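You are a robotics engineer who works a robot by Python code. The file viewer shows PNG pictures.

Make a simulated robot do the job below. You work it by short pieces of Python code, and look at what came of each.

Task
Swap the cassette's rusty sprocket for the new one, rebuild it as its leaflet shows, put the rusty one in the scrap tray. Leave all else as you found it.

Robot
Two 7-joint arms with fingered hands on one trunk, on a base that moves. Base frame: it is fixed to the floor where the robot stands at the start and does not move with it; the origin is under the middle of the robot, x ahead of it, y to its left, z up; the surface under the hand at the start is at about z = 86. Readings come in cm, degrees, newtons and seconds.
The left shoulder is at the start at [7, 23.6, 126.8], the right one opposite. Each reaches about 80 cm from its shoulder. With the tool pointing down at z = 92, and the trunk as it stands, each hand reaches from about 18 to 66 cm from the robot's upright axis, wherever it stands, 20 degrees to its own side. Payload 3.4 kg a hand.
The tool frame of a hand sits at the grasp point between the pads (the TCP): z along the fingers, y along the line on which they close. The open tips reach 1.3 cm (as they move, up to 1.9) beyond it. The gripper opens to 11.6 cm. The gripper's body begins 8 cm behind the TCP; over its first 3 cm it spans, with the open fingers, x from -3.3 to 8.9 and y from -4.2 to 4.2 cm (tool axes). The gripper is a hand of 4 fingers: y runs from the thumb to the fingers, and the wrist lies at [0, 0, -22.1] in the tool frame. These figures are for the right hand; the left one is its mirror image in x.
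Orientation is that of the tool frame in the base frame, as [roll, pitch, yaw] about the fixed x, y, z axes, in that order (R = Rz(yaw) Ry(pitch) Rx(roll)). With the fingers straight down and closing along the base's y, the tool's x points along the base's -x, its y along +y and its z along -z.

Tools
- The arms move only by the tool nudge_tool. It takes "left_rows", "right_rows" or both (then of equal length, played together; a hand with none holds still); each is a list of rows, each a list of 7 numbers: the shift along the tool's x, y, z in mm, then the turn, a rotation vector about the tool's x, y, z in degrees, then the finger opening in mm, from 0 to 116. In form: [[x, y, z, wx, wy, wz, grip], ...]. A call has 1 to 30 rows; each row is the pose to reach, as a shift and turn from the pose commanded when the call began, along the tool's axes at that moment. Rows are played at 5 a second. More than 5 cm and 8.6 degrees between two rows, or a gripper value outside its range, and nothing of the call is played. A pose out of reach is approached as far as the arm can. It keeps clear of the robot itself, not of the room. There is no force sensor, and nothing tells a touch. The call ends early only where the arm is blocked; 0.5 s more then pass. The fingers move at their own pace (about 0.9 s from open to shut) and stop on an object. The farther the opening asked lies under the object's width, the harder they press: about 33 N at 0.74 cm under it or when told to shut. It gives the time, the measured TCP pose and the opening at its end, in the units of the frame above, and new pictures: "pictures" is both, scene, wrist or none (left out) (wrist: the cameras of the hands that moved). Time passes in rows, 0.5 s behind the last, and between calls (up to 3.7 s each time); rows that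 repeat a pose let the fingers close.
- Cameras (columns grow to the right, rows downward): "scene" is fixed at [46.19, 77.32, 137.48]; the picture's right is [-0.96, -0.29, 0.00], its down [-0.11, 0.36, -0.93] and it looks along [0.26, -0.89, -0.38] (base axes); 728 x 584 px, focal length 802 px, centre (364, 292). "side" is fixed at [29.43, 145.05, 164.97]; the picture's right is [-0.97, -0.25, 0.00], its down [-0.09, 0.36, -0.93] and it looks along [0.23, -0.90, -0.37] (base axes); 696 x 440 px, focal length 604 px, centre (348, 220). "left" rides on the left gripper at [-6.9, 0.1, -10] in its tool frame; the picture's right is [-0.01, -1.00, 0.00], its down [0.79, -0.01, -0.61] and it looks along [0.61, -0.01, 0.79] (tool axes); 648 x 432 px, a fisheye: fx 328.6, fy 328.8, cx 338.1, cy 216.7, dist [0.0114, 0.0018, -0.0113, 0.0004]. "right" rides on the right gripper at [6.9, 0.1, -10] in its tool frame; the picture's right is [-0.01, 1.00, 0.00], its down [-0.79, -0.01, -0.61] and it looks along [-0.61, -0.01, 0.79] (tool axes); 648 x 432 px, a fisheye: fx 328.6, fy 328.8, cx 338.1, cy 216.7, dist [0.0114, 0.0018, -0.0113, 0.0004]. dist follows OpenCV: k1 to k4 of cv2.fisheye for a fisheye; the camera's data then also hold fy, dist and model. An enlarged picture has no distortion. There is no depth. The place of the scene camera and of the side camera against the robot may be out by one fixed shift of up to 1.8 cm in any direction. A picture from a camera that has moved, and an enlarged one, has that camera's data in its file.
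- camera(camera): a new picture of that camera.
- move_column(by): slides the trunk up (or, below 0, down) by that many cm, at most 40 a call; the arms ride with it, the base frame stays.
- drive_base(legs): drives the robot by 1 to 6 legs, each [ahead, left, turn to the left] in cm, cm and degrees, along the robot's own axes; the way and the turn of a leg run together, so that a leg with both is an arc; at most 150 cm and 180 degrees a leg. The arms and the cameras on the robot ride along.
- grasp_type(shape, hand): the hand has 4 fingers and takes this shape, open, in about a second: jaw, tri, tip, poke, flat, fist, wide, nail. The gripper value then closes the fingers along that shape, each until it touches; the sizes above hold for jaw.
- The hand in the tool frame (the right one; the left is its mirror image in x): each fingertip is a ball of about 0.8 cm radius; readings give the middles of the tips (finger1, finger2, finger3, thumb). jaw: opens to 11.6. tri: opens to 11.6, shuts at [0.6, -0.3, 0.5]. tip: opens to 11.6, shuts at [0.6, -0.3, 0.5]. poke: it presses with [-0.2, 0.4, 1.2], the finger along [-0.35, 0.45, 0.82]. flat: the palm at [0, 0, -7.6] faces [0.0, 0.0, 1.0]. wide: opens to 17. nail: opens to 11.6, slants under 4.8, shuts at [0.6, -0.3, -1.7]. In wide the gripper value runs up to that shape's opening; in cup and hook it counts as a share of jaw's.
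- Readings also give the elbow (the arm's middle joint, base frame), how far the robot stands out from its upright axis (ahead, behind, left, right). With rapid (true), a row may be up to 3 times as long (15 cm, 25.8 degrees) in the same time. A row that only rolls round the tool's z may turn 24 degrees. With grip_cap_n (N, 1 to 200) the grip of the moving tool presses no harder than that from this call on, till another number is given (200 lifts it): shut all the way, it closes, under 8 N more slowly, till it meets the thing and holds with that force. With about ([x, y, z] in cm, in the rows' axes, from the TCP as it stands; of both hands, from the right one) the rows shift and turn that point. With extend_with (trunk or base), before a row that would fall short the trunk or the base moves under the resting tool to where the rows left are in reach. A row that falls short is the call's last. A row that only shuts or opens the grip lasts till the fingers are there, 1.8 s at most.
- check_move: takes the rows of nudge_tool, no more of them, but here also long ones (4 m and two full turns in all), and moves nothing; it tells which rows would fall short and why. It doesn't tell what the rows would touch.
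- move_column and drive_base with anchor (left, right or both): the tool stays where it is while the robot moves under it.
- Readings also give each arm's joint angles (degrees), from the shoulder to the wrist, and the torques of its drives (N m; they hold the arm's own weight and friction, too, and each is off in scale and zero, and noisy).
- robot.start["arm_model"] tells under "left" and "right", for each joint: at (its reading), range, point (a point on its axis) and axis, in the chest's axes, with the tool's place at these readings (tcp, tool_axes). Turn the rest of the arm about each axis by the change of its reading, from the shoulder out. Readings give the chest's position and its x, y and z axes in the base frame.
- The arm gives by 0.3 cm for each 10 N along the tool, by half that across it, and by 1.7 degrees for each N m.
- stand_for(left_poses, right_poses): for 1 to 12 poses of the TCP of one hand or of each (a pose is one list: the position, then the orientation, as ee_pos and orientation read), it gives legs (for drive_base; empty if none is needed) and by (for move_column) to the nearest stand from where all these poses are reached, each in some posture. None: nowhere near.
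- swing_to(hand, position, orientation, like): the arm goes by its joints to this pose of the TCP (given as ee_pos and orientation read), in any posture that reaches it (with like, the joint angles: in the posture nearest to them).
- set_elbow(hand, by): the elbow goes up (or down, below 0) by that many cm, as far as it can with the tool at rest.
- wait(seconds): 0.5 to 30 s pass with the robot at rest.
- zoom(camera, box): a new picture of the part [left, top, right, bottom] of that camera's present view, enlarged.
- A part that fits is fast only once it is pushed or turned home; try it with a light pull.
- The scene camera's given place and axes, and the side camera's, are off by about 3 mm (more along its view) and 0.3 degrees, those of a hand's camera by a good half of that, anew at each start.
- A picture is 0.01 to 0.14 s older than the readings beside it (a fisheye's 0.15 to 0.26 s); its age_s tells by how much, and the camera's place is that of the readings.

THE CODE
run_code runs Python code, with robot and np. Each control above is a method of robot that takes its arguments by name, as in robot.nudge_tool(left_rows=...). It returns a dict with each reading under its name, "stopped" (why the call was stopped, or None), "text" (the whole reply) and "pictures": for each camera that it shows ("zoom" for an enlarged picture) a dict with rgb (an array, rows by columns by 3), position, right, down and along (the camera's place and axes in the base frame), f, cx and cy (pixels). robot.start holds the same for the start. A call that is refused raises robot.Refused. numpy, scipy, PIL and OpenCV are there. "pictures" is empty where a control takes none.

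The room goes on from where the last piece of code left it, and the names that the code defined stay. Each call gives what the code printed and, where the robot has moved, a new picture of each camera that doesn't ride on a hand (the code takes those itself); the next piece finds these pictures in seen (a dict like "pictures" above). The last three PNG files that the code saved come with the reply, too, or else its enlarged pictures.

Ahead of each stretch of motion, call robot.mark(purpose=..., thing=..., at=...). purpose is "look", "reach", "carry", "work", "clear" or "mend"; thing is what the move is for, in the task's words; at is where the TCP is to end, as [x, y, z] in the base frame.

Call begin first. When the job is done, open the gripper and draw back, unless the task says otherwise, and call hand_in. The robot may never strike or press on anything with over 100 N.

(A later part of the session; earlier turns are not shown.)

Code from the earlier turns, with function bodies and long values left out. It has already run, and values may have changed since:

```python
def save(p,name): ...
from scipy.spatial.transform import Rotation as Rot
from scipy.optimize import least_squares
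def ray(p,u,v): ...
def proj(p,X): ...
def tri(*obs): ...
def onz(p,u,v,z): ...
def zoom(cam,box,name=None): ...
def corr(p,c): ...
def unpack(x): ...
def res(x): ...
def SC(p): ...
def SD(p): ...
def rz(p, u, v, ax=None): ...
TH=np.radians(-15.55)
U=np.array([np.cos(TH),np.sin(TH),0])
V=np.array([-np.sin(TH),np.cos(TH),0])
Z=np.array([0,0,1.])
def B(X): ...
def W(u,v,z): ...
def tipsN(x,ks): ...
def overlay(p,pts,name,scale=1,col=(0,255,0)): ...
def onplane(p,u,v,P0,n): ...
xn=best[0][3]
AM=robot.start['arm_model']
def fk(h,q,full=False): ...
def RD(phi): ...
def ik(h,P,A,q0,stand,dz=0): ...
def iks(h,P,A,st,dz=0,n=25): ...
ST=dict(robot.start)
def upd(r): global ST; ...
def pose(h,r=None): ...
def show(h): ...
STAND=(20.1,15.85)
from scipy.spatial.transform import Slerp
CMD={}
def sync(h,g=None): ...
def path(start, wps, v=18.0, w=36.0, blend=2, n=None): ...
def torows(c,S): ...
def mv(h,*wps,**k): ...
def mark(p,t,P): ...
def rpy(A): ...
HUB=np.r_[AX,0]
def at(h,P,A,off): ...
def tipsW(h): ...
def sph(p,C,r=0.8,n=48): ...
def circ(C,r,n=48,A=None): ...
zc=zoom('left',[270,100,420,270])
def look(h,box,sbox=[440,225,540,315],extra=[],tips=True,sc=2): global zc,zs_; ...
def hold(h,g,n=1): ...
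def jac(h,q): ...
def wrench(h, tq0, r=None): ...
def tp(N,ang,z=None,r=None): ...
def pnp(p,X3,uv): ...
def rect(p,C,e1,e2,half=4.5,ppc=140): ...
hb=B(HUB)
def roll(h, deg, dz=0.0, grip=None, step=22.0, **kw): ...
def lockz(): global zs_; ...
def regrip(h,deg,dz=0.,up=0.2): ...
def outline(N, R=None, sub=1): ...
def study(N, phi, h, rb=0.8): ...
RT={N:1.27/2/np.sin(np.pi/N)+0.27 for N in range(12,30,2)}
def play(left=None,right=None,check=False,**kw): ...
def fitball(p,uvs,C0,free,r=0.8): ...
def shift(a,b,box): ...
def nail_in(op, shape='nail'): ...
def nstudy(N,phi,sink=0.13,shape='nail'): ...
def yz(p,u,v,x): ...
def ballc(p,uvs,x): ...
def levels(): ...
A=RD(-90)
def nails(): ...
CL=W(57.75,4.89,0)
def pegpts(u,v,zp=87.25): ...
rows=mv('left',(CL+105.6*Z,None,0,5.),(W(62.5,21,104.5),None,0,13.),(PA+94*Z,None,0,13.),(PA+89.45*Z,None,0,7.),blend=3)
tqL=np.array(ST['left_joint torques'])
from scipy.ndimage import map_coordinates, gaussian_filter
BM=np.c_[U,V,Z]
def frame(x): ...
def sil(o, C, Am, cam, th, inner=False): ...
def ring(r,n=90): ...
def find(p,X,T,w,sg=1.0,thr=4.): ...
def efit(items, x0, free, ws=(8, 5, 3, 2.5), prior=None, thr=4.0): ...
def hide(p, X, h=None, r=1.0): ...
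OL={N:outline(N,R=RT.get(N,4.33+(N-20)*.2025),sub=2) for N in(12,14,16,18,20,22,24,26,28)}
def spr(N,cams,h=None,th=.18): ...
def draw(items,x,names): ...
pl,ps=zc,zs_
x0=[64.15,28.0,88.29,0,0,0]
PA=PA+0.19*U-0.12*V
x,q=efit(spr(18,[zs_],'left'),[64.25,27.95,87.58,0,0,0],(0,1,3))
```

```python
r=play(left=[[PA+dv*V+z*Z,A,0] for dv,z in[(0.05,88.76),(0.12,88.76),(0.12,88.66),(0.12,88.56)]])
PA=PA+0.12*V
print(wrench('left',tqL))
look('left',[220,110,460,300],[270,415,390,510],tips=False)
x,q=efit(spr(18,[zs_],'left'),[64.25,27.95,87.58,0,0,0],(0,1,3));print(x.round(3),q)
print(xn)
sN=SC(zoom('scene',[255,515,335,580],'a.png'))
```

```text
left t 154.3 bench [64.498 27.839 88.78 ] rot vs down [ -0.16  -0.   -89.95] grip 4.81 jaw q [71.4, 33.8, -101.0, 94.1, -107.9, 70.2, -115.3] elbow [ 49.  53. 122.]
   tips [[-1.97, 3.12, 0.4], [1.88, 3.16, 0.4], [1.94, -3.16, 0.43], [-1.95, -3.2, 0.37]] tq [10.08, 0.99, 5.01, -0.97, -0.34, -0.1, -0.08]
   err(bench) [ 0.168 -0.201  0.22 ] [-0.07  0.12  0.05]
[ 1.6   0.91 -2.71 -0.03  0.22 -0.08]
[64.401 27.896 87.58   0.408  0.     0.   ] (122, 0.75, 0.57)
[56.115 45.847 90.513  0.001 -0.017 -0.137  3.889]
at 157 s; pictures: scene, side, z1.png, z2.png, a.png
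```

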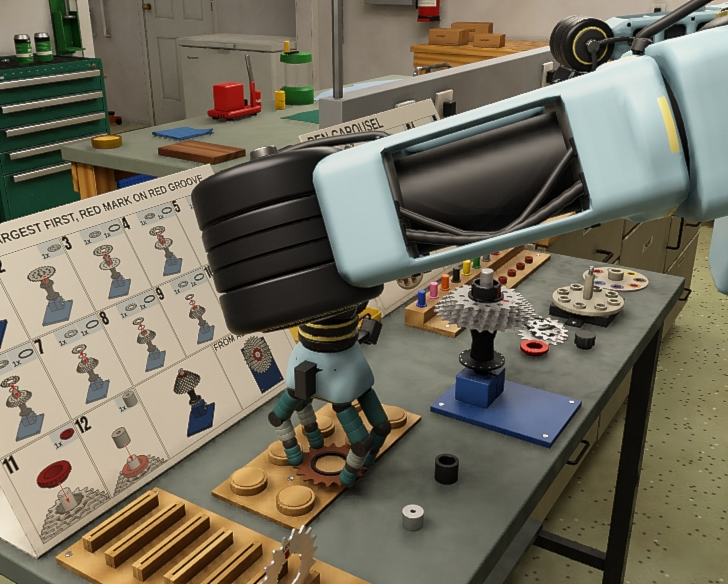

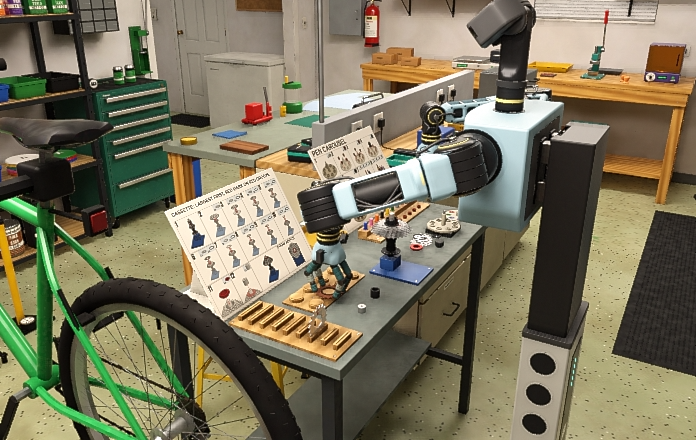

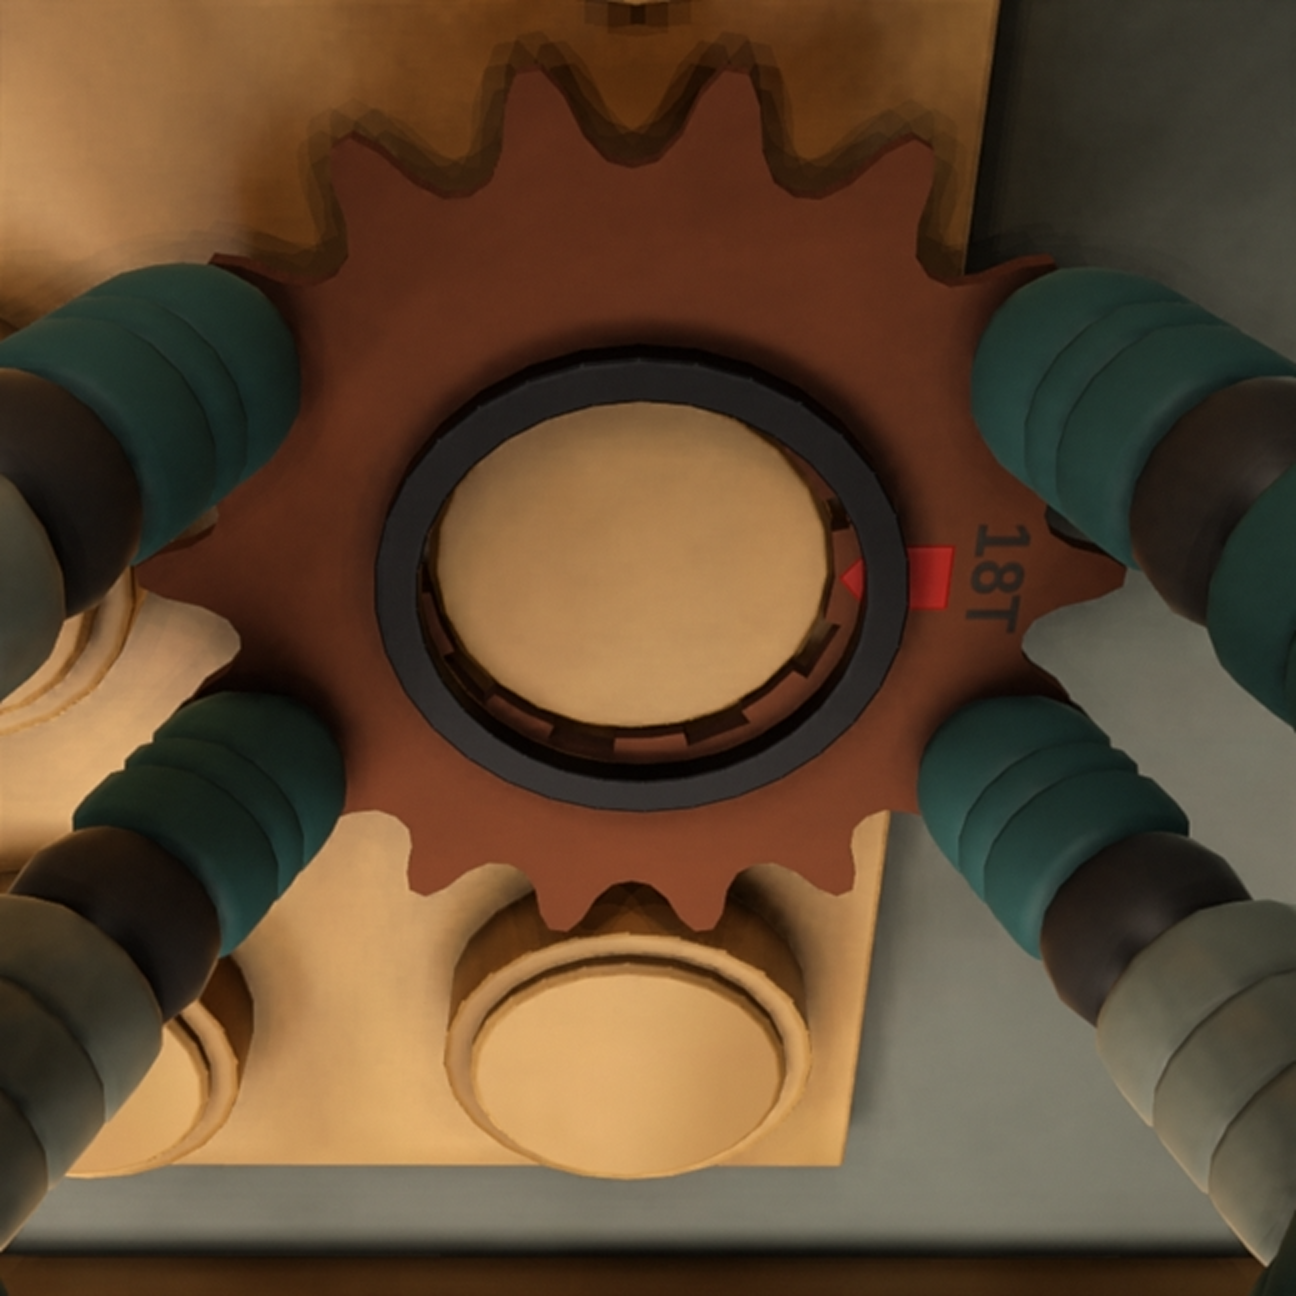

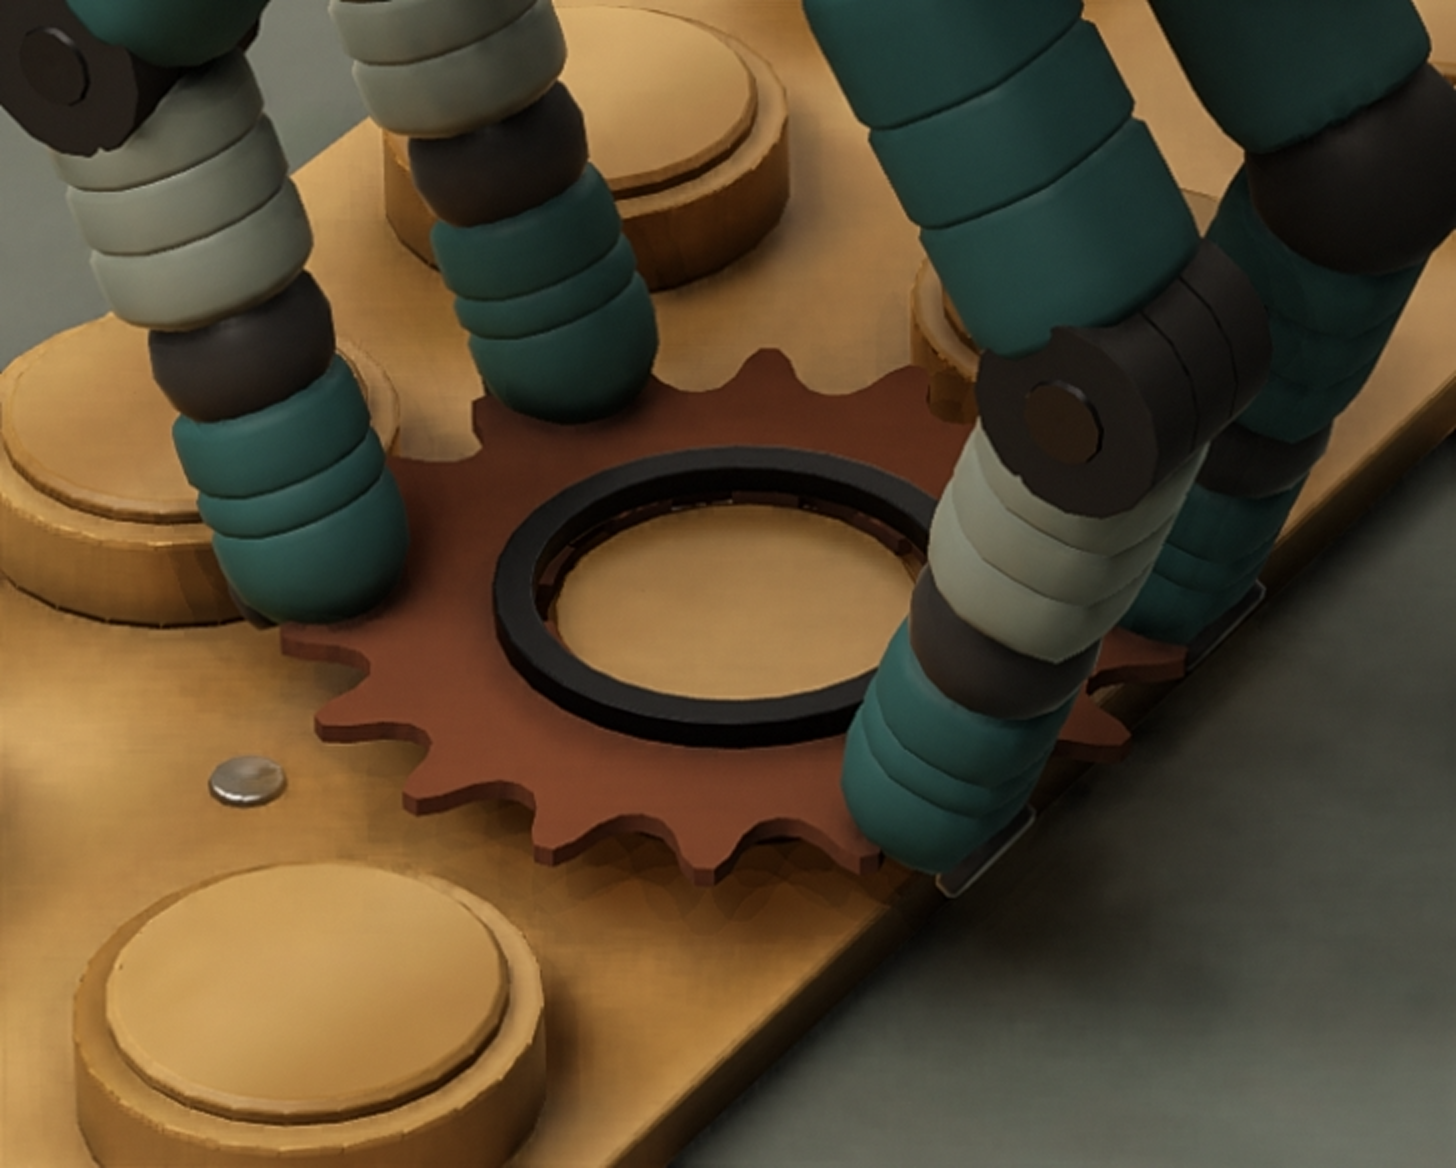

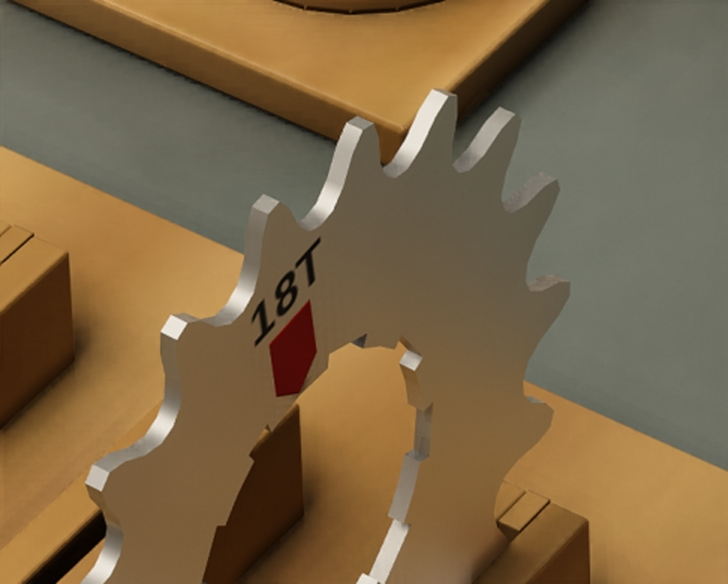

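```python
print(np.array(AM['left']['range']).T, STAND, ST['chest position'])
AH=np.c_[-Z,V,U]
def sim(h,rows,q0,dz,every=2):
    q=np.array(q0,float)
    for i,(P,A_,g) in enumerate(rows):
        q,e=ik(h,P,A_,q,STAND,dz)
        if i%every==0 or i==len(rows)-1 or e>.2: print(i,B(P).round(0),q.round(0),round(e,2))
    return q
dz=ST['chest position'][2]-126.76
st=[PA+92*Z,RD(-90),70]
r1=path(st,[(W(57,36,100),Slerp([0,1],Rot.from_matrix([RD(-90),AH]))(0.4).as_matrix(),80),(W(50,45.85,95),AH,84),(W(52,45.85,91.2),AH,84)],w=40)
q=sim('left',r1,ST['left_joint angles'],dz)
print(play(left=mv('left',st)+r1,check=True))
for q_ in iks('left',W(55.9,45.85,91.2),AH,STAND,dz,n=30)[:12]: print(round(q_[0]),q_[1].round(0))
print('hub')
for q_ in iks('left',HUB+103*Z,RD(172),STAND,dz,n=30)[:14]: print(round(q_[0]),q_[1].round(0))
```

```text
[[ -66.  -23. -147.    2. -164. -115. -172.]
 [ 170.  147.  147.  144.  164.  115.  172.]] (20.1, 15.85) [23.59, 9.9, 130.18]
0 [64. 29. 93.] [  74.   40.  -99.  103. -108.   72. -111.] 0.0
2 [61. 31. 95.] [  72.   57.  -98.  122. -118.   63.  -98.] 0.0
4 [59. 34. 98.] [  69.   74.  -98.  136. -133.   52.  -86.] 0.0
6 [ 57.  36. 100.] [  71.   89. -109.  144. -153.   38.  -70.] 0.9
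7 [56. 37. 99.] [ 104.   98. -147.  144. -164.   30.  -66.] 1.37
8 [55. 38. 99.] [ 102.  111. -147.  144. -164.   22.  -73.] 2.42
9 [55. 39. 98.] [  99.  121. -147.  144. -164.   14.  -77.] 3.59
10 [54. 40. 98.] [  96.  129. -147.  144. -164.    7.  -79.] 4.92
12 [52. 42. 97.] [  65.   84. -147.  132.  -78.  -68. -150.] 0.0
14 [51. 45. 96.] [  52.   71. -144.  122.  -79.  -93. -138.] 0.0
16 [51. 46. 93.] [  43.   60. -138.  109.  -74. -104. -129.] 0.0
17 [52. 46. 91.] [  42.   57. -136.  105.  -72. -104. -127.] 0.0
left hand would fall short: row 9, 10, 11, 12, 13, 14 (row 9: joint 4 at its end (1 is at the shoulder); short by 1.0 cm and 4.0 degrees; another posture of the arm reaches the last pose; with extend_with the robot looks for a place from which the rows are in reach)
left fingertips at the last pose, as now bent (base frame): [[63.6, 33.0, 93.0], [63.6, 33.1, 89.2], [61.9, 26.9, 89.2], [61.9, 26.9, 93.0]]
40 [-19.  60. -55. 104.  85.  70.  50.]
39 [ -6.  63. -72. 104.  91.  76.  50.]
35 [   4.   64.  -83.  104.  -86.  -80. -130.]
31 [ 14.  64. -95. 104.  98.  84.  50.]
28 [  22.   64. -105.  104.  -79.  -87. -129.]
27 [  24.   64. -107.  104.  101.   88.   51.]
27 [  25.   63. -108.  104.  -78.  -88. -129.]
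25 [  29.   63. -113.  104.  103.   90.   51.]
24 [  31.   62. -116.  104.  104.   91.   52.]
20 [-46.   3.   9. 104.  -9.  32. 106.]
20 [  39.   60. -125.  104.  -72.  -95. -127.]
19 [-47.  21.  -3. 104.  31.  35.  76.]
hub
19 [ 87.  -4. -97.  84.  88. -83. -10.]
8 [  60.   -7.  -71.   84. -123.  107.  163.]
8 [ 113.  -12. -120.   84.  -60.   60.  164.]
3 [  77.   -3.  -86.   84. -104.   93.  169.]
3 [  98.   -6. -107.   84.  -79.   73.  169.]
1 [  51.  -11.  -62.   84.   44. -114.  -23.]
0 [  50.  -12.  -61.   84.   42. -115.  -24.]
0 [ 127.  -23. -134.   84.  -33.   48.  151.]
0 [ 127.  -23. -134.   84.  -33.   48.  151.]
0 [ 127.  -23. -134.   84.  -33.   48.  151.]
at 159 s; pictures: scene, side
```

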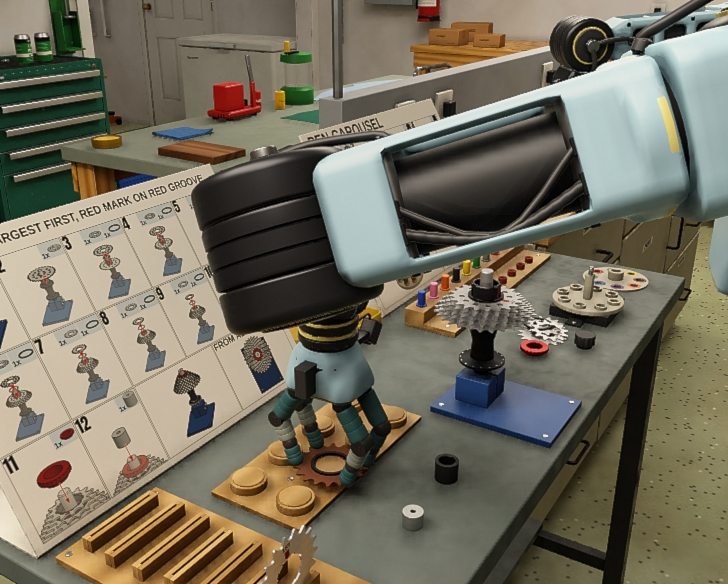

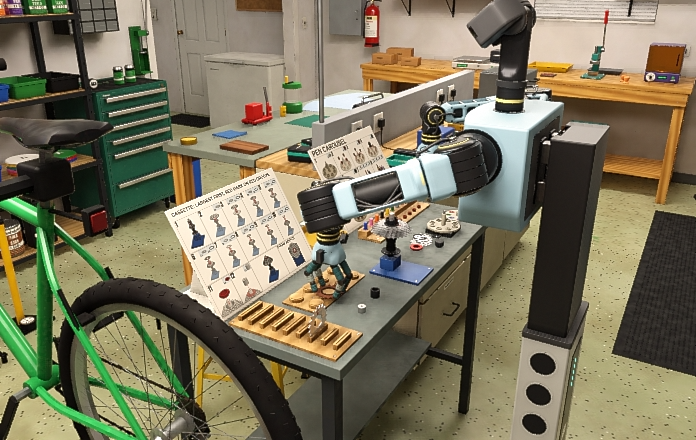

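```python
Rb=Rot.from_euler('z',TH).as_matrix()
def FK(h,q,dz=dz):
    p,a=fk(h,q);return W(STAND[0],STAND[1],126.76+dz)+Rb@(p+[.2,0,0]),Rb@a
def Bv(v): return BM.T@v
def jp(h,qs,n=10):
    for qa,qb in zip(qs,qs[1:]):
        for t in np.linspace(0,1,n+1):
            q=qa+(qb-qa)*t;P,A_=FK(h,q);print(round(t,1),B(P).round(0),'z',Bv(A_[:,2]).round(2),'x',Bv(A_[:,0]).round(2),'wrist',B(P-22.1*A_[:,2]).round(0),q.round(0))
q0,_=ik('left',PA+94*Z,RD(-90),np.array(ST['left_joint angles']),STAND,dz)
q1,_=ik('left',W(50,45.85,93),AH,np.array([10,64,-90,104,-84,-82,-130.]),STAND,dz)
jp('left',[q0,q1]);print()
q2,_=ik('left',W(55.9,45.85,97),AH,q1,STAND,dz)
q3,_=ik('left',HUB+106*Z,RD(172),np.array([87,-4,-97,84,88,-83,-10.]),STAND,dz)
jp('left',[q2,q3]);print()
q4,_=ik('left',HUB+106*Z,RD(172),np.array([77,-3,-86,84,-104,93,169.]),STAND,dz)
jp('left',[q2,q4])
```

```text
0.0 [64. 28. 94.] z [ 0. -0. -1.] x [0. 1. 0.] wrist [ 64.  28. 116.] [  76.   37.  -98.  100. -104.   76. -114.]
0.1 [62. 24. 90.] z [-0.01 -0.27 -0.96] x [-0.04  0.96 -0.26] wrist [ 63.  30. 112.] [  69.   40.  -98.  101. -102.   59. -116.]
0.2 [61. 21. 88.] z [ 0.02 -0.5  -0.87] x [-0.1   0.86 -0.5 ] wrist [ 60.  32. 108.] [  62.   43.  -97.  102. -101.   43. -118.]
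0.3 [59. 19. 88.] z [ 0.1  -0.67 -0.73] x [-0.18  0.71 -0.68] wrist [ 57.  34. 104.] [  55.   46.  -97.  103.  -99.   26. -119.]
0.4 [59. 18. 88.] z [ 0.24 -0.78 -0.58] x [-0.25  0.53 -0.81] wrist [ 54.  35. 101.] [  47.   49.  -97.  104.  -98.   10. -121.]
0.5 [59. 20. 88.] z [ 0.41 -0.8  -0.44] x [-0.28  0.35 -0.89] wrist [50. 37. 98.] [  40.   53.  -96.  105.  -96.   -7. -123.]
0.6 [59. 23. 89.] z [ 0.59 -0.75 -0.32] x [-0.28  0.19 -0.94] wrist [46. 39. 96.] [  33.   56.  -96.  106.  -95.  -24. -125.]
0.7 [58. 27. 89.] z [ 0.75 -0.62 -0.22] x [-0.24  0.06 -0.97] wrist [41. 41. 94.] [  26.   59.  -95.  107.  -93.  -40. -126.]
0.8 [57. 33. 90.] z [ 0.89 -0.44 -0.14] x [-0.17 -0.02 -0.99] wrist [37. 43. 93.] [  19.   62.  -95.  108.  -91.  -57. -128.]
0.9 [54. 39. 91.] z [ 0.97 -0.22 -0.07] x [-0.08 -0.04 -1.  ] wrist [32. 44. 93.] [  12.   65.  -94.  109.  -90.  -73. -130.]
1.0 [50. 46. 93.] z [1. 0. 0.] x [-0.  0. -1.] wrist [28. 46. 93.] [   4.   69.  -94.  110.  -88.  -90. -132.]

0.0 [56. 46. 97.] z [1. 0. 0.] x [ 0.  0. -1.] wrist [34. 46. 97.] [  11.   74.  -89.  119.  -82.  -82. -135.]
0.1 [60. 46. 94.] z [ 0.98  0.18 -0.09] x [-0.03 -0.34 -0.94] wrist [39. 42. 96.] [  19.   66.  -90.  115.  -65.  -82. -122.]
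0.2 [64. 45. 92.] z [ 0.93  0.3  -0.22] x [ 0.02 -0.65 -0.76] wrist [44. 39. 97.] [  26.   59.  -90.  112.  -47.  -82. -110.]
0.3 [67. 43. 90.] z [ 0.86  0.35 -0.37] x [ 0.13 -0.85 -0.51] wrist [48. 35. 99.] [ 34.  51. -90. 109. -30. -83. -97.]
0.4 [70. 38. 90.] z [ 0.78  0.35 -0.53] x [ 0.27 -0.94 -0.23] wrist [ 53.  31. 101.] [ 42.  43. -91. 105. -13. -83. -85.]
0.5 [71. 33. 90.] z [ 0.68  0.3  -0.67] x [ 0.42 -0.91  0.02] wrist [ 56.  26. 105.] [ 50.  35. -91. 102.   4. -84. -72.]
0.6 [72. 27. 92.] z [ 0.57  0.22 -0.79] x [ 0.58 -0.79  0.2 ] wrist [ 59.  22. 109.] [ 58.  28. -92.  99.  22. -84. -60.]
0.7 [70. 21. 94.] z [ 0.45  0.13 -0.88] x [ 0.72 -0.63  0.27] wrist [ 61.  18. 114.] [ 66.  20. -92.  95.  39. -85. -47.]
0.8 [68. 14. 98.] z [ 0.31  0.06 -0.95] x [ 0.85 -0.46  0.25] wrist [ 61.  13. 119.] [ 74.  12. -93.  92.  56. -85. -35.]
0.9 [ 63.   9. 102.] z [ 0.16  0.01 -0.99] x [ 0.94 -0.3   0.15] wrist [ 60.   9. 124.] [ 82.   4. -93.  88.  73. -86. -22.]
1.0 [ 58.   5. 106.] z [-0. -0. -1.] x [ 0.99 -0.14  0.  ] wrist [ 58.   5. 128.] [ 90.  -3. -94.  85.  91. -86. -10.]

0.0 [56. 46. 97.] z [1. 0. 0.] x [ 0.  0. -1.] wrist [34. 46. 97.] [  11.   74.  -89.  119.  -82.  -82. -135.]
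0.1 [60. 37. 95.] z [ 0.96 -0.26 -0.05] x [-0.19 -0.52 -0.83] wrist [39. 42. 96.] [  17.   66.  -88.  115.  -84.  -64. -105.]
0.2 [62. 27. 95.] z [ 0.85 -0.51 -0.09] x [-0.5  -0.76 -0.42] wrist [43. 39. 97.] [ 24.  59. -88. 112. -86. -46. -74.]
0.3 [63. 19. 95.] z [ 0.68 -0.72 -0.14] x [-0.72 -0.69  0.07] wrist [48. 35. 98.] [ 31.  51. -87. 109. -88. -28. -44.]
0.4 [63. 12. 96.] z [ 0.46 -0.86 -0.21] x [-0.7  -0.5   0.51] wrist [ 52.  31. 101.] [ 38.  43. -87. 105. -90. -10. -13.]
0.5 [61.  6. 97.] z [ 0.24 -0.91 -0.33] x [-0.44 -0.4   0.8 ] wrist [ 56.  26. 104.] [ 45.  35. -86. 102. -92.   7.  17.]
0.6 [59.  3. 98.] z [ 0.04 -0.87 -0.48] x [-0.07 -0.49  0.87] wrist [ 58.  22. 109.] [ 52.  28. -86.  99. -94.  25.  48.]
0.7 [58.  1. 99.] z [-0.09 -0.74 -0.66] x [ 0.29 -0.66  0.7 ] wrist [ 60.  17. 113.] [ 59.  20. -85.  95. -96.  43.  78.]
0.8 [ 57.   1. 100.] z [-0.14 -0.54 -0.83] x [ 0.59 -0.72  0.37] wrist [ 61.  13. 118.] [ 65.  12. -85.  92. -97.  61. 109.]
0.9 [ 57.   3. 102.] z [-0.11 -0.28 -0.95] x [ 0.84 -0.54  0.07] wrist [ 60.   9. 123.] [ 72.   4. -84.  88. -99.  78. 139.]
1.0 [ 58.   5. 106.] z [-0. -0. -1.] x [ 0.99 -0.14  0.  ] wrist [ 58.   5. 128.] [  79.   -4.  -84.   85. -101.   96.  169.]
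at 159 s; pictures: none, as the robot has not moved
```

```python
q1b,_=ik('left',W(50,45.85,93),AH,np.array([10,64,-90,104,92,90,48.]),STAND,dz)
jp('left',[q0,q1b])
def jpath(h,qa,qb,off,n=10):
    out=[]
    for t in np.linspace(0,1,n+1)[1:]:
        P,A_=FK(h,qa+(qb-qa)*t);out.append((P+off(t),A_))
    return out
for nm,qq,off in[('bent',q1b,lambda t:np.sin(np.pi*t)*(3*Z)),('through',q1,lambda t:np.sin(np.pi*t)*(7*Z+9*V))]:
    wp=[(PA+94*Z,RD(-90),70)]+[(P,A_,80) for P,A_ in jpath('left',q0,qq,off)]
    rows=mv('left',*wp,v=20,w=41);print(nm,len(rows));print(play(left=rows[:30],check=True))
```

```text
0.0 [64. 28. 94.] z [ 0. -0. -1.] x [0. 1. 0.] wrist [ 64.  28. 116.] [  76.   37.  -98.  100. -104.   76. -114.]
0.1 [53. 27. 92.] z [-0.41 -0.13 -0.9 ] x [-0.39  0.92  0.04] wrist [ 63.  30. 112.] [ 69.  40. -98. 101. -84.  77. -98.]
0.2 [44. 25. 94.] z [-0.72 -0.3  -0.63] x [-0.6   0.73  0.34] wrist [ 60.  32. 108.] [ 62.  43. -98. 102. -65.  79. -82.]
0.3 [38. 23. 98.] z [-0.85 -0.46 -0.25] x [-0.49  0.51  0.71] wrist [ 57.  34. 104.] [ 55.  46. -97. 103. -45.  80. -65.]
0.4 [ 36.  22. 104.] z [-0.78 -0.6   0.15] x [-0.09  0.34  0.93] wrist [ 54.  35. 101.] [ 48.  49. -97. 104. -26.  82. -49.]
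0.5 [ 38.  22. 109.] z [-0.54 -0.69  0.49] x [0.43 0.28 0.86] wrist [50. 37. 98.] [ 41.  53. -96. 105.  -6.  83. -33.]
0.6 [ 42.  23. 111.] z [-0.16 -0.71  0.69] x [0.82 0.29 0.49] wrist [46. 39. 96.] [ 34.  56. -96. 106.  14.  84. -17.]
0.7 [ 47.  27. 110.] z [ 0.26 -0.64  0.72] x [ 0.94  0.33 -0.06] wrist [41. 41. 94.] [ 26.  59. -96. 107.  33.  86.  -0.]
0.8 [ 51.  32. 106.] z [ 0.65 -0.49  0.59] x [ 0.76  0.32 -0.57] wrist [37. 43. 93.] [ 19.  62. -95. 108.  53.  87.  16.]
0.9 [ 52.  38. 100.] z [ 0.91 -0.27  0.32] x [ 0.38  0.21 -0.9 ] wrist [32. 44. 93.] [ 12.  65. -95. 109.  72.  89.  32.]
1.0 [50. 46. 93.] z [1. 0. 0.] x [ 0.  0. -1.] wrist [28. 46. 93.] [  5.  69. -94. 110.  92.  90.  48.]
bent 43
left hand would fall short: row 26, 27, 28, 29, 30 (row 26: joint 4 at its end (1 is at the shoulder); short by 0.6 cm and 182.0 degrees; another posture of the arm reaches the last pose; with extend_with the robot looks for a place from which the rows are in reach)
left fingertips at the last pose, as now bent (base frame): [[48.6, 14.3, 115.0], [52.4, 14.6, 115.5], [53.2, 9.8, 111.3], [49.4, 9.6, 110.8]]
through 20
left hand would fall short: row 15, 16, 17, 18, 19, 20 (row 15: joint 7 at its end (1 is at the shoulder); short by 1.9 cm and 7.0 degrees; another posture of the arm reaches the last pose; with extend_with the robot looks for a place from which the rows are in reach)
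left fingertips at the last pose, as now bent (base frame): [[61.7, 33.5, 94.8], [61.7, 33.6, 91.0], [60.0, 27.4, 91.0], [60.0, 27.4, 94.8]]
at 161 s; pictures: scene, side
```

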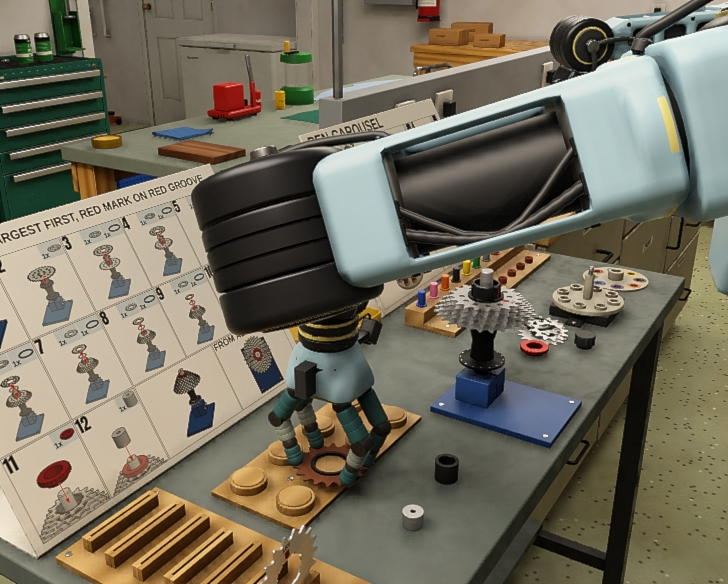

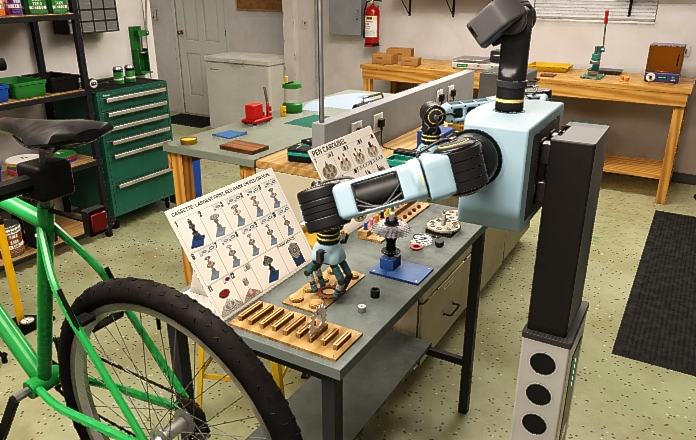

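```python
def handpts(P,A_,op=80,h='left'):
    y=op/20+.8;s=-1 if h=='left' else 1
    L=[(x,sy*yy,z) for x in(-2.8,2.8) for sy in(-1,1) for yy,z in((y+.8,1.3),(y+2.4,-3.6),(4.2,-8),(4.2,-12))]+[(s*8.9,yy,z) for yy in(-2,2) for z in(-8,-12)]
    return np.array([B(P+A_@np.array(l)) for l in L])
def clr(pts):
    d1=np.min(pts[:,2]-88.3)
    dn=np.min(np.hypot(pts[:,0]-56.2,np.maximum(np.hypot(pts[:,1]-45.85,pts[:,2]-90.5)-3.93,0)))
    dh=np.min(np.hypot(np.maximum(np.hypot(pts[:,0]-hb[0],pts[:,1]-hb[1])-6,0),np.maximum(pts[:,2]-103.2,0)))
    return np.round([d1,dn,dh],1)
S=W(63,33,101);E=W(48,45.85,97)
qs,_=ik('left',S,RD(-90),np.array(ST['left_joint angles']),STAND,dz)
for like in([10,70,-90,115,-84,-85,-135.],[30,70,-110,115,-80,-95,-135.]):
    qe,e=ik('left',E,AH,np.array(like),STAND,dz);print(qs.round(0),qe.round(0),e)
    for t in np.linspace(0,1,11):
        P,A_=FK('left',qs+(qe-qs)*t);print(B(P).round(1),clr(handpts(P,A_)))
# pads on the new sprocket
o18=outline(18,sub=8);psi0=np.radians(7.9)
Ow=np.c_[o18[:,0]*np.sin(psi0)+o18[:,1]*np.cos(psi0),o18[:,0]*np.cos(psi0)-o18[:,1]*np.sin(psi0)]  # (v,z)
for de in(0,4,8):
  for d in(.4,.6,.8,1.0,1.3,1.9):
    a=np.radians(de);ey=np.array([np.cos(a),np.sin(a)]);ez=np.array([-np.sin(a),np.cos(a)]);out=[]
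    for sx in(1,-1):
        for sy in(1,-1):
            for y in np.arange(6,0,-.01):
                c=ez*(d+sx*1.9)+ey*sy*y;D=np.linalg.norm(Ow-c,axis=1)
                if D.min()<.8: break
            n=(c-Ow[D.argmin()])/.8;cl=np.hypot(max(abs(c[0])-4.15,0),90.5+c[1]-88.1)-.8
            out.append((round(y,2),int(np.degrees(np.arctan2(n@ez,sy*n@ey))))+((round(cl,2),) if sx<0 else ()))
    print(de,d,out)
```

```text
[  83.   49.  -94.  111.  -98.   83. -117.] [   3.   75.  -96.  120.  -91.  -93. -135.] 0.00014488465866880582
[ 63.  33. 101.] [11.4  9.8 14.7]
[61.5 28.5 96.9] [ 6.5 11.8 11.9]
[60.1 24.8 94.4] [ 3.5 13.8 10.4]
[59.1 22.2 93.2] [ 1.9 13.1  7.9]
[58.5 21.2 92.8] [ 1.4 10.7  6.6]
[58.2 21.9 93. ] [1.3 8.4 6.8]
[57.8 24.3 93.3] [1.6 6.6 8.7]
[56.9 28.4 93.7] [ 1.9  5.9 12.4]
[55.1 33.6 94.3] [ 2.6  1.6 17.5]
[52.1 39.6 95.3] [ 3.8  1.7 23.5]
[48.  45.8 97. ] [ 5.9  7.4 30.3]
[  83.   49.  -94.  111.  -98.   83. -117.] [  23.   74. -117.  120.  -87.  -98. -135.] 0.00013032135265594237
[ 63.  33. 101.] [11.4  9.8 14.7]
[61.6 28.7 96.8] [ 6.6 11.5 11.9]
[60.2 25.1 94.2] [ 3.5 13.6 10.4]
[59.  22.5 93. ] [ 1.8 13.1  8.3]
[58.3 21.3 92.6] [ 1.2 10.7  6.9]
[57.9 21.9 92.8] [1.2 8.4 7. ]
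[57.5 24.1 93.2] [1.5 6.7 8.7]
[56.7 28.  93.7] [ 2.   6.2 12.1]
[55.  33.2 94.3] [ 2.7  1.6 17.1]
[52.2 39.4 95.3] [ 3.9  1.6 23.3]
[48.  45.8 97. ] [ 5.9  7.4 30.3]
0 0.4 [(np.float64(3.91), 67), (np.float64(3.95), -2), (np.float64(4.48), -18, np.float64(0.16)), (np.float64(4.46), -8, np.float64(0.15))]
0 0.6 [(np.float64(3.77), -4), (np.float64(3.93), 11), (np.float64(4.54), -13, np.float64(0.37)), (np.float64(4.46), 6, np.float64(0.34))]
0 0.8 [(np.float64(3.76), 10), (np.float64(3.86), 27), (np.float64(4.56), 1, np.float64(0.56)), (np.float64(4.41), 21, np.float64(0.53))]
0 1.0 [(np.float64(3.7), 25), (np.float64(3.73), 37), (np.float64(4.53), 15, np.float64(0.75)), (np.float64(4.36), -56, np.float64(0.71))]
0 1.3 [(np.float64(3.47), 42), (np.float64(3.4), 63), (np.float64(4.39), -54, np.float64(1.02)), (np.float64(4.63), -26, np.float64(1.06))]
0 1.9 [(np.float64(2.62), 28), (np.float64(2.77), 41), (np.float64(4.72), -3, np.float64(1.67)), (np.float64(4.72), 3, np.float64(1.67))]
4 0.4 [(np.float64(3.94), -3), (np.float64(3.89), 69), (np.float64(4.46), -9, np.float64(0.48)), (np.float64(4.48), -18, np.float64(-0.17))]
4 0.6 [(np.float64(3.93), 11), (np.float64(3.78), -3), (np.float64(4.47), 5, np.float64(0.67)), (np.float64(4.54), -12, np.float64(0.04))]
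4 0.8 [(np.float64(3.86), 26), (np.float64(3.77), 10), (np.float64(4.42), 20, np.float64(0.85)), (np.float64(4.56), 2, np.float64(0.24))]
4 1.0 [(np.float64(3.73), 37), (np.float64(3.7), 26), (np.float64(4.34), -58, np.float64(1.02)), (np.float64(4.52), 16, np.float64(0.42))]
4 1.3 [(np.float64(3.41), 61), (np.float64(3.47), 42), (np.float64(4.62), -28, np.float64(1.38)), (np.float64(4.41), -52, np.float64(0.71))]
4 1.9 [(np.float64(2.76), 40), (np.float64(2.63), 28), (np.float64(4.72), 2, np.float64(1.99)), (np.float64(4.72), -2, np.float64(1.34))]
8 0.4 [(np.float64(4.08), 12), (np.float64(4.11), 38), (np.float64(4.36), 9, np.float64(0.77)), (np.float64(4.44), -34, np.float64(-0.5))]
8 0.6 [(np.float64(4.0), 28), (np.float64(3.87), 61), (np.float64(4.3), 24, np.float64(0.94)), (np.float64(4.54), -18, np.float64(-0.29))]
8 0.8 [(np.float64(3.87), 34), (np.float64(3.59), -3), (np.float64(4.42), -48, np.float64(1.16)), (np.float64(4.59), -13, np.float64(-0.09))]
8 1.0 [(np.float64(3.7), 50), (np.float64(3.58), 10), (np.float64(4.58), -30, np.float64(1.41)), (np.float64(4.62), -2, np.float64(0.12))]
8 1.3 [(np.float64(3.17), 5), (np.float64(3.46), 34), (np.float64(4.68), -7, np.float64(1.72)), (np.float64(4.58), 19, np.float64(0.41))]
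8 1.9 [(np.float64(2.81), 53), (np.float64(2.44), 18), (np.float64(4.65), 22, np.float64(2.28)), (np.float64(4.65), -22, np.float64(1.01))]
at 161 s; pictures: none, as the robot has not moved
```

```python
def elbow(h,q):
    M=AM[h];p=np.array(M['point'][3],float)
    for j in (2,1,0):
        c=np.array(M['point'][j]);p=c+Rot.from_rotvec(np.array(M['axis'][j])*np.radians(q[j]-M['at'][j])).apply(p-c)
    return B(W(STAND[0],STAND[1],126.76+dz)+Rb@(p+[.2,0,0]))
S=W(63,33,103);E=W(47,45.85,99)
qs,_=ik('left',S,RD(-90),np.array(ST['left_joint angles']),STAND,dz)
qe,e=ik('left',E,AH,np.array([0,70,-85,120,-88,-85,-137.]),STAND,dz);print(qs.round(0),qe.round(0),e)
for t in np.linspace(0,1,11):
    q=qs+(qe-qs)*t;P,A_=FK('left',q);print(B(P).round(1),clr(handpts(P,A_)),elbow('left',q).round(0))
print(rpy(AH))
```

```text
[  84.   50.  -93.  112.  -96.   85. -117.] [  -5.   79.  -89.  125.  -93.  -92. -136.] 0.00015502393869473897
[ 63.  33. 103.] [13.4 11.2 15.6] [ 47.  59. 128.]
[61.5 28.4 98.6] [ 8.2 12.4 12.5] [ 45.  60. 125.]
[60.1 24.6 95.9] [ 5.  14.7 10.6] [ 43.  60. 123.]
[59.  22.1 94.6] [ 3.4 13.8  7.9] [ 41.  61. 121.]
[58.3 21.1 94.2] [ 2.7 11.2  6.6] [ 39.  62. 120.]
[57.8 21.9 94.3] [2.7 8.8 7. ] [ 36.  63. 119.]
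[57.2 24.4 94.7] [3.  7.2 9. ] [ 34.  64. 119.]
[56.1 28.5 95.1] [ 3.4  5.7 12.7] [ 31.  64. 119.]
[54.1 33.7 95.9] [ 4.2  2.6 17.8] [ 29.  65. 120.]
[51.1 39.7 97. ] [ 5.6  2.8 23.8] [ 28.  65. 121.]
[47.  45.8 99. ] [ 7.9  8.9 30.6] [ 26.  66. 122.]
solution.py:74: UserWarning: Gimbal lock detected. Setting third angle to zero since it is not possible to uniquely determine all angles.
[15.549999999999999, 90.0, 0.0]
at 161 s; pictures: none, as the robot has not moved
```

```python
import warnings;warnings.filterwarnings('ignore')
S=W(63,33,105);E=W(46.5,45.85,98.5)
qs,_=ik('left',S,RD(-90),np.array(ST['left_joint angles']),STAND,dz)
qe,e=ik('left',E,AH,np.array([0,70,-85,120,-88,-85,-137.]),STAND,dz)
C_=np.array([np.r_[B(FK('left',qs+(qe-qs)*t)[0]),clr(handpts(*FK('left',qs+(qe-qs)*t)))] for t in np.linspace(0,1,31)]);print(C_.min(0))
mark('clear','rusty sprocket',S)
rows=[[PA+z*Z,A,g] for z,g in[(88.66,52),(88.7,56),(88.75,60),(89.3,62)]]
rows+=path(rows[-1],[(PA+93*Z,None,70,14.),(S,None,82,20.)])
r=play(left=rows)
sP=SC(zoom('scene',[290,435,370,500],'a.png'))
x,q=efit(spr(18,[sP]),[64.25,27.95,87.58,0,0,0],(0,1,3,4,5));print(x.round(3),q)
```

```text
[46.5   21.032 94.657  3.     1.4    6.3  ]
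left t 164.2 bench [ 62.996  32.975 105.02 ] rot vs down [ -0.16  -0.16 -90.05] grip 8.24 jaw q [86.1, 50.3, -90.9, 113.3, -93.9, 87.2, -117.1] elbow [ 46.  59. 129.]
   tips [[-1.91, 4.88, 0.54], [1.91, 4.88, 0.53], [1.91, -4.91, 0.49], [-1.87, -4.92, 0.49]] tq [10.14, 0.01, 5.48, -1.05, -0.02, -0.09, 0.04]
   err(bench) [-0.004 -0.025  0.02 ] [-0.19  0.05 -0.05]
[64.328 27.914 87.58   0.524  2.811 -1.946] (287, 0.85, 0.44)
at 164 s; pictures: scene, side, a.png
```

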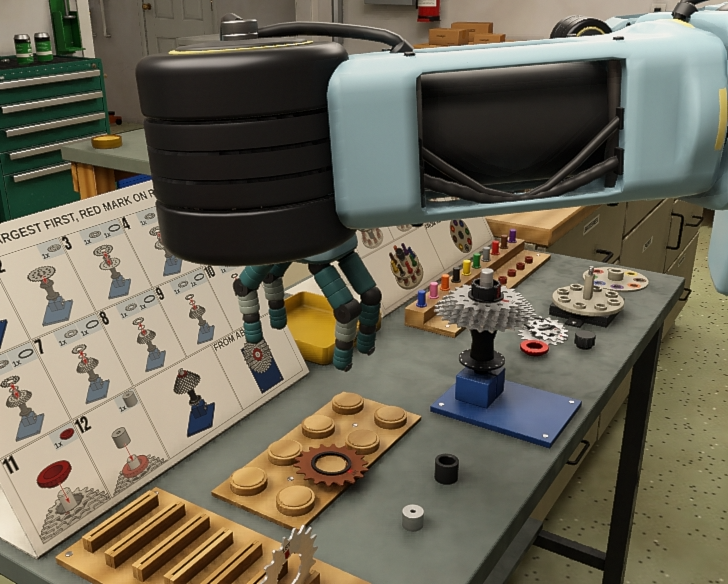

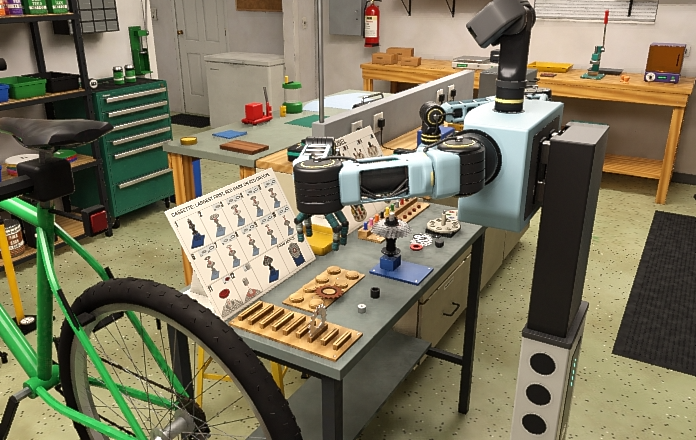

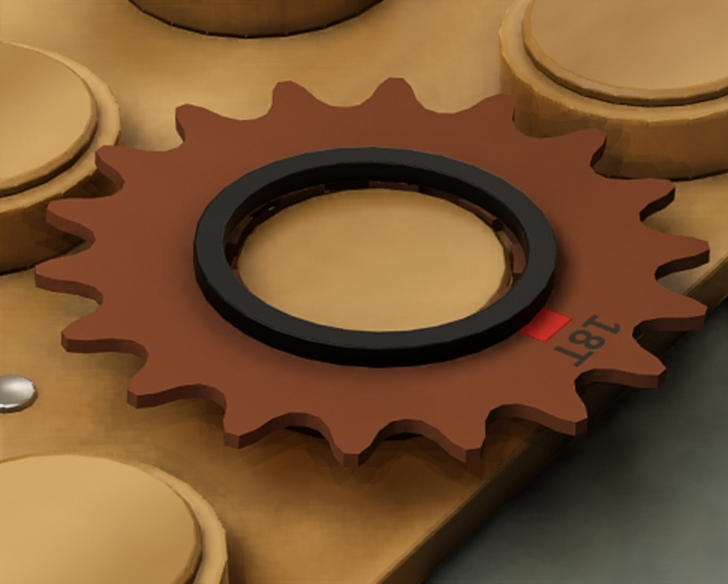

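```python
E=W(45,45.85,99.5)
qs=np.array(ST['left_joint angles'])
qe,e=ik('left',E,AH,np.array([0,70,-85,120,-88,-85,-137.]),STAND,dz)
C_=np.array([np.r_[B(FK('left',qs+(qe-qs)*t)[0]),clr(handpts(*FK('left',qs+(qe-qs)*t)))] for t in np.linspace(0,1,31)]);print(C_.min(0),qe.round(0))
if C_.min(0)[3:].min()>2.4:
    mark('reach','new sprocket',W(55.8,45.85,91.25))
    r=upd(robot.swing_to(hand='left',position=[float(v) for v in E],orientation=[float(v) for v in rpy(AH)],like=[float(v) for v in qe]))
    CMD['left']=[E.copy(),AH.copy(),82]
    show('left');print(r['text'][:300]);print(np.degrees(Rot.from_matrix(pose('left')[1]@AH.T).as_rotvec()))
    save(robot.camera(camera='left')['pictures']['left'],'a.png')
```

```text
[45.    20.999 94.701  3.1    2.6    6.5  ] [  -7.   79.  -91.  126.  -95.  -95. -137.]
left t 168.4 bench [45.015 45.856 99.57 ] rot vs down [ -0.09 -89.91  -0.15] grip 8.24 jaw q [-4.0, 79.4, -93.7, 125.6, -95.2, -95.5, -136.6] elbow [ 26.  66. 122.]
   tips [[-1.91, 4.88, 0.54], [1.91, 4.88, 0.53], [1.91, -4.91, 0.49], [-1.87, -4.92, 0.49]] tq [-0.65, 7.26, -0.14, 1.79, -0.71, -0.68, -0.08]
t: 168.4
left_ee_pos: [55.66, 32.11, 99.57]
left_orientation: [159.7, 89.9, 144.0]
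left_grip_width: 8.24
left_shape: jaw
left_fingertips: [[-1.91, 4.88, 0.54], [1.91, 4.88, 0.53], [1.91, -4.91, 0.49], [-1.87, -4.92, 0.49]]
left_joint angles: [-4.0, 79.4, -93.7, 125.6, -95.2, -95.5, -136.6]
left_join
[ 0.059  0.081 -0.15 ]
at 169 s; pictures: scene, side, a.png
```

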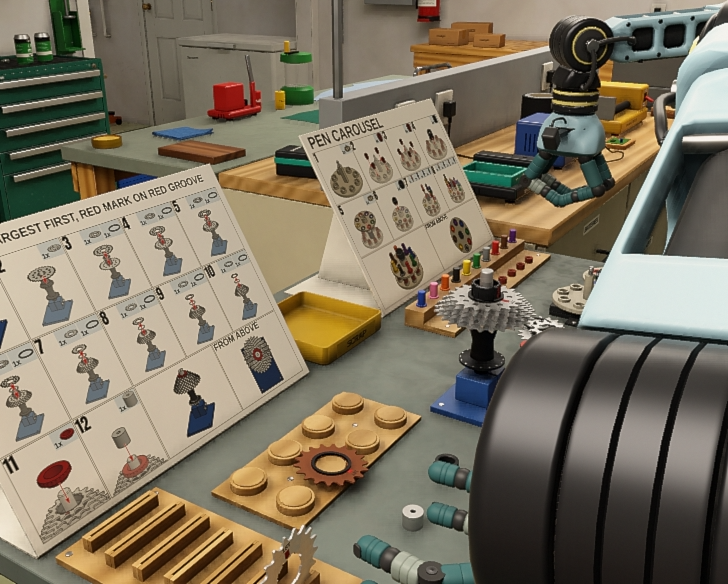

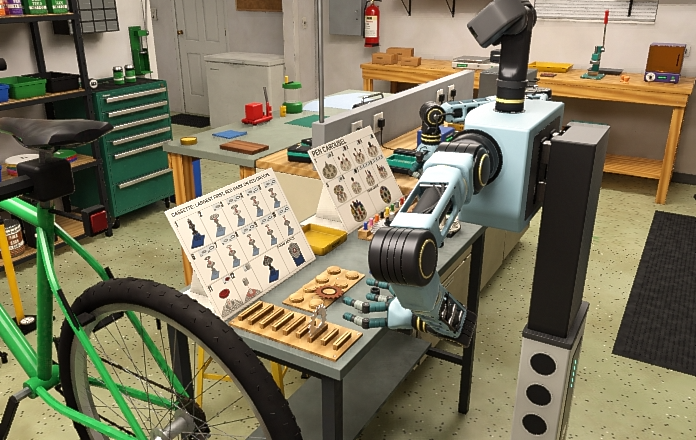

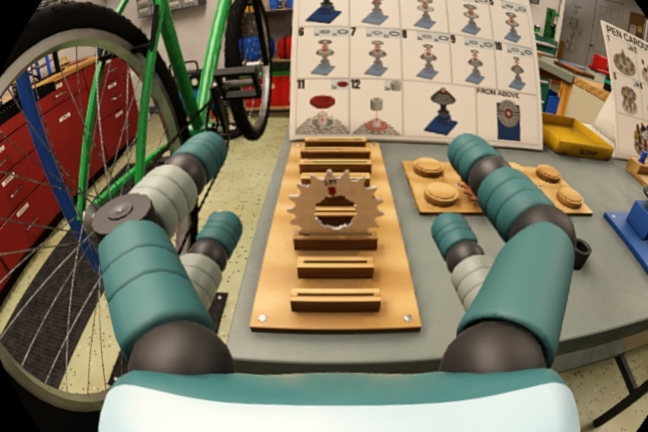

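```python
pl=zoom('left',[270,155,400,265]);ps=SC(zoom('scene',[250,515,336,584]));pd=SD(zoom('side',[296,296,342,344]))
def sprN(cams,h=None):
    base=spr(18,cams,h)
    def it(x): return [(p,X,T,m&(X[:,2]>88.6)) for p,X,T,m in base(x)]
    return it
x0=[56.1,45.85,90.51,187.9,0,-91]
xl,q=efit(sprN([pl]),x0,range(6),ws=(14,8,5,3,2.5),prior=[.3,.3,.3,2,1,1.5]);print(xl.round(3),q)
xs_,q=efit(sprN([ps]),x0,range(6),prior=[.1,.1,.1,2,1,1.5]);print(xs_.round(3),q)
draw(sprN([pl]),xl,['a.png']);draw(sprN([ps]),xs_,['b.png'])
```

```text
[ 56.054  45.859  90.527 187.453   0.055 -91.325] (238, 0.92, 0.47)
[ 55.991  45.929  90.544 187.472  -0.013 -91.447] (177, 0.8, 0.45)
at 171 s; pictures: a.png, b.png
```

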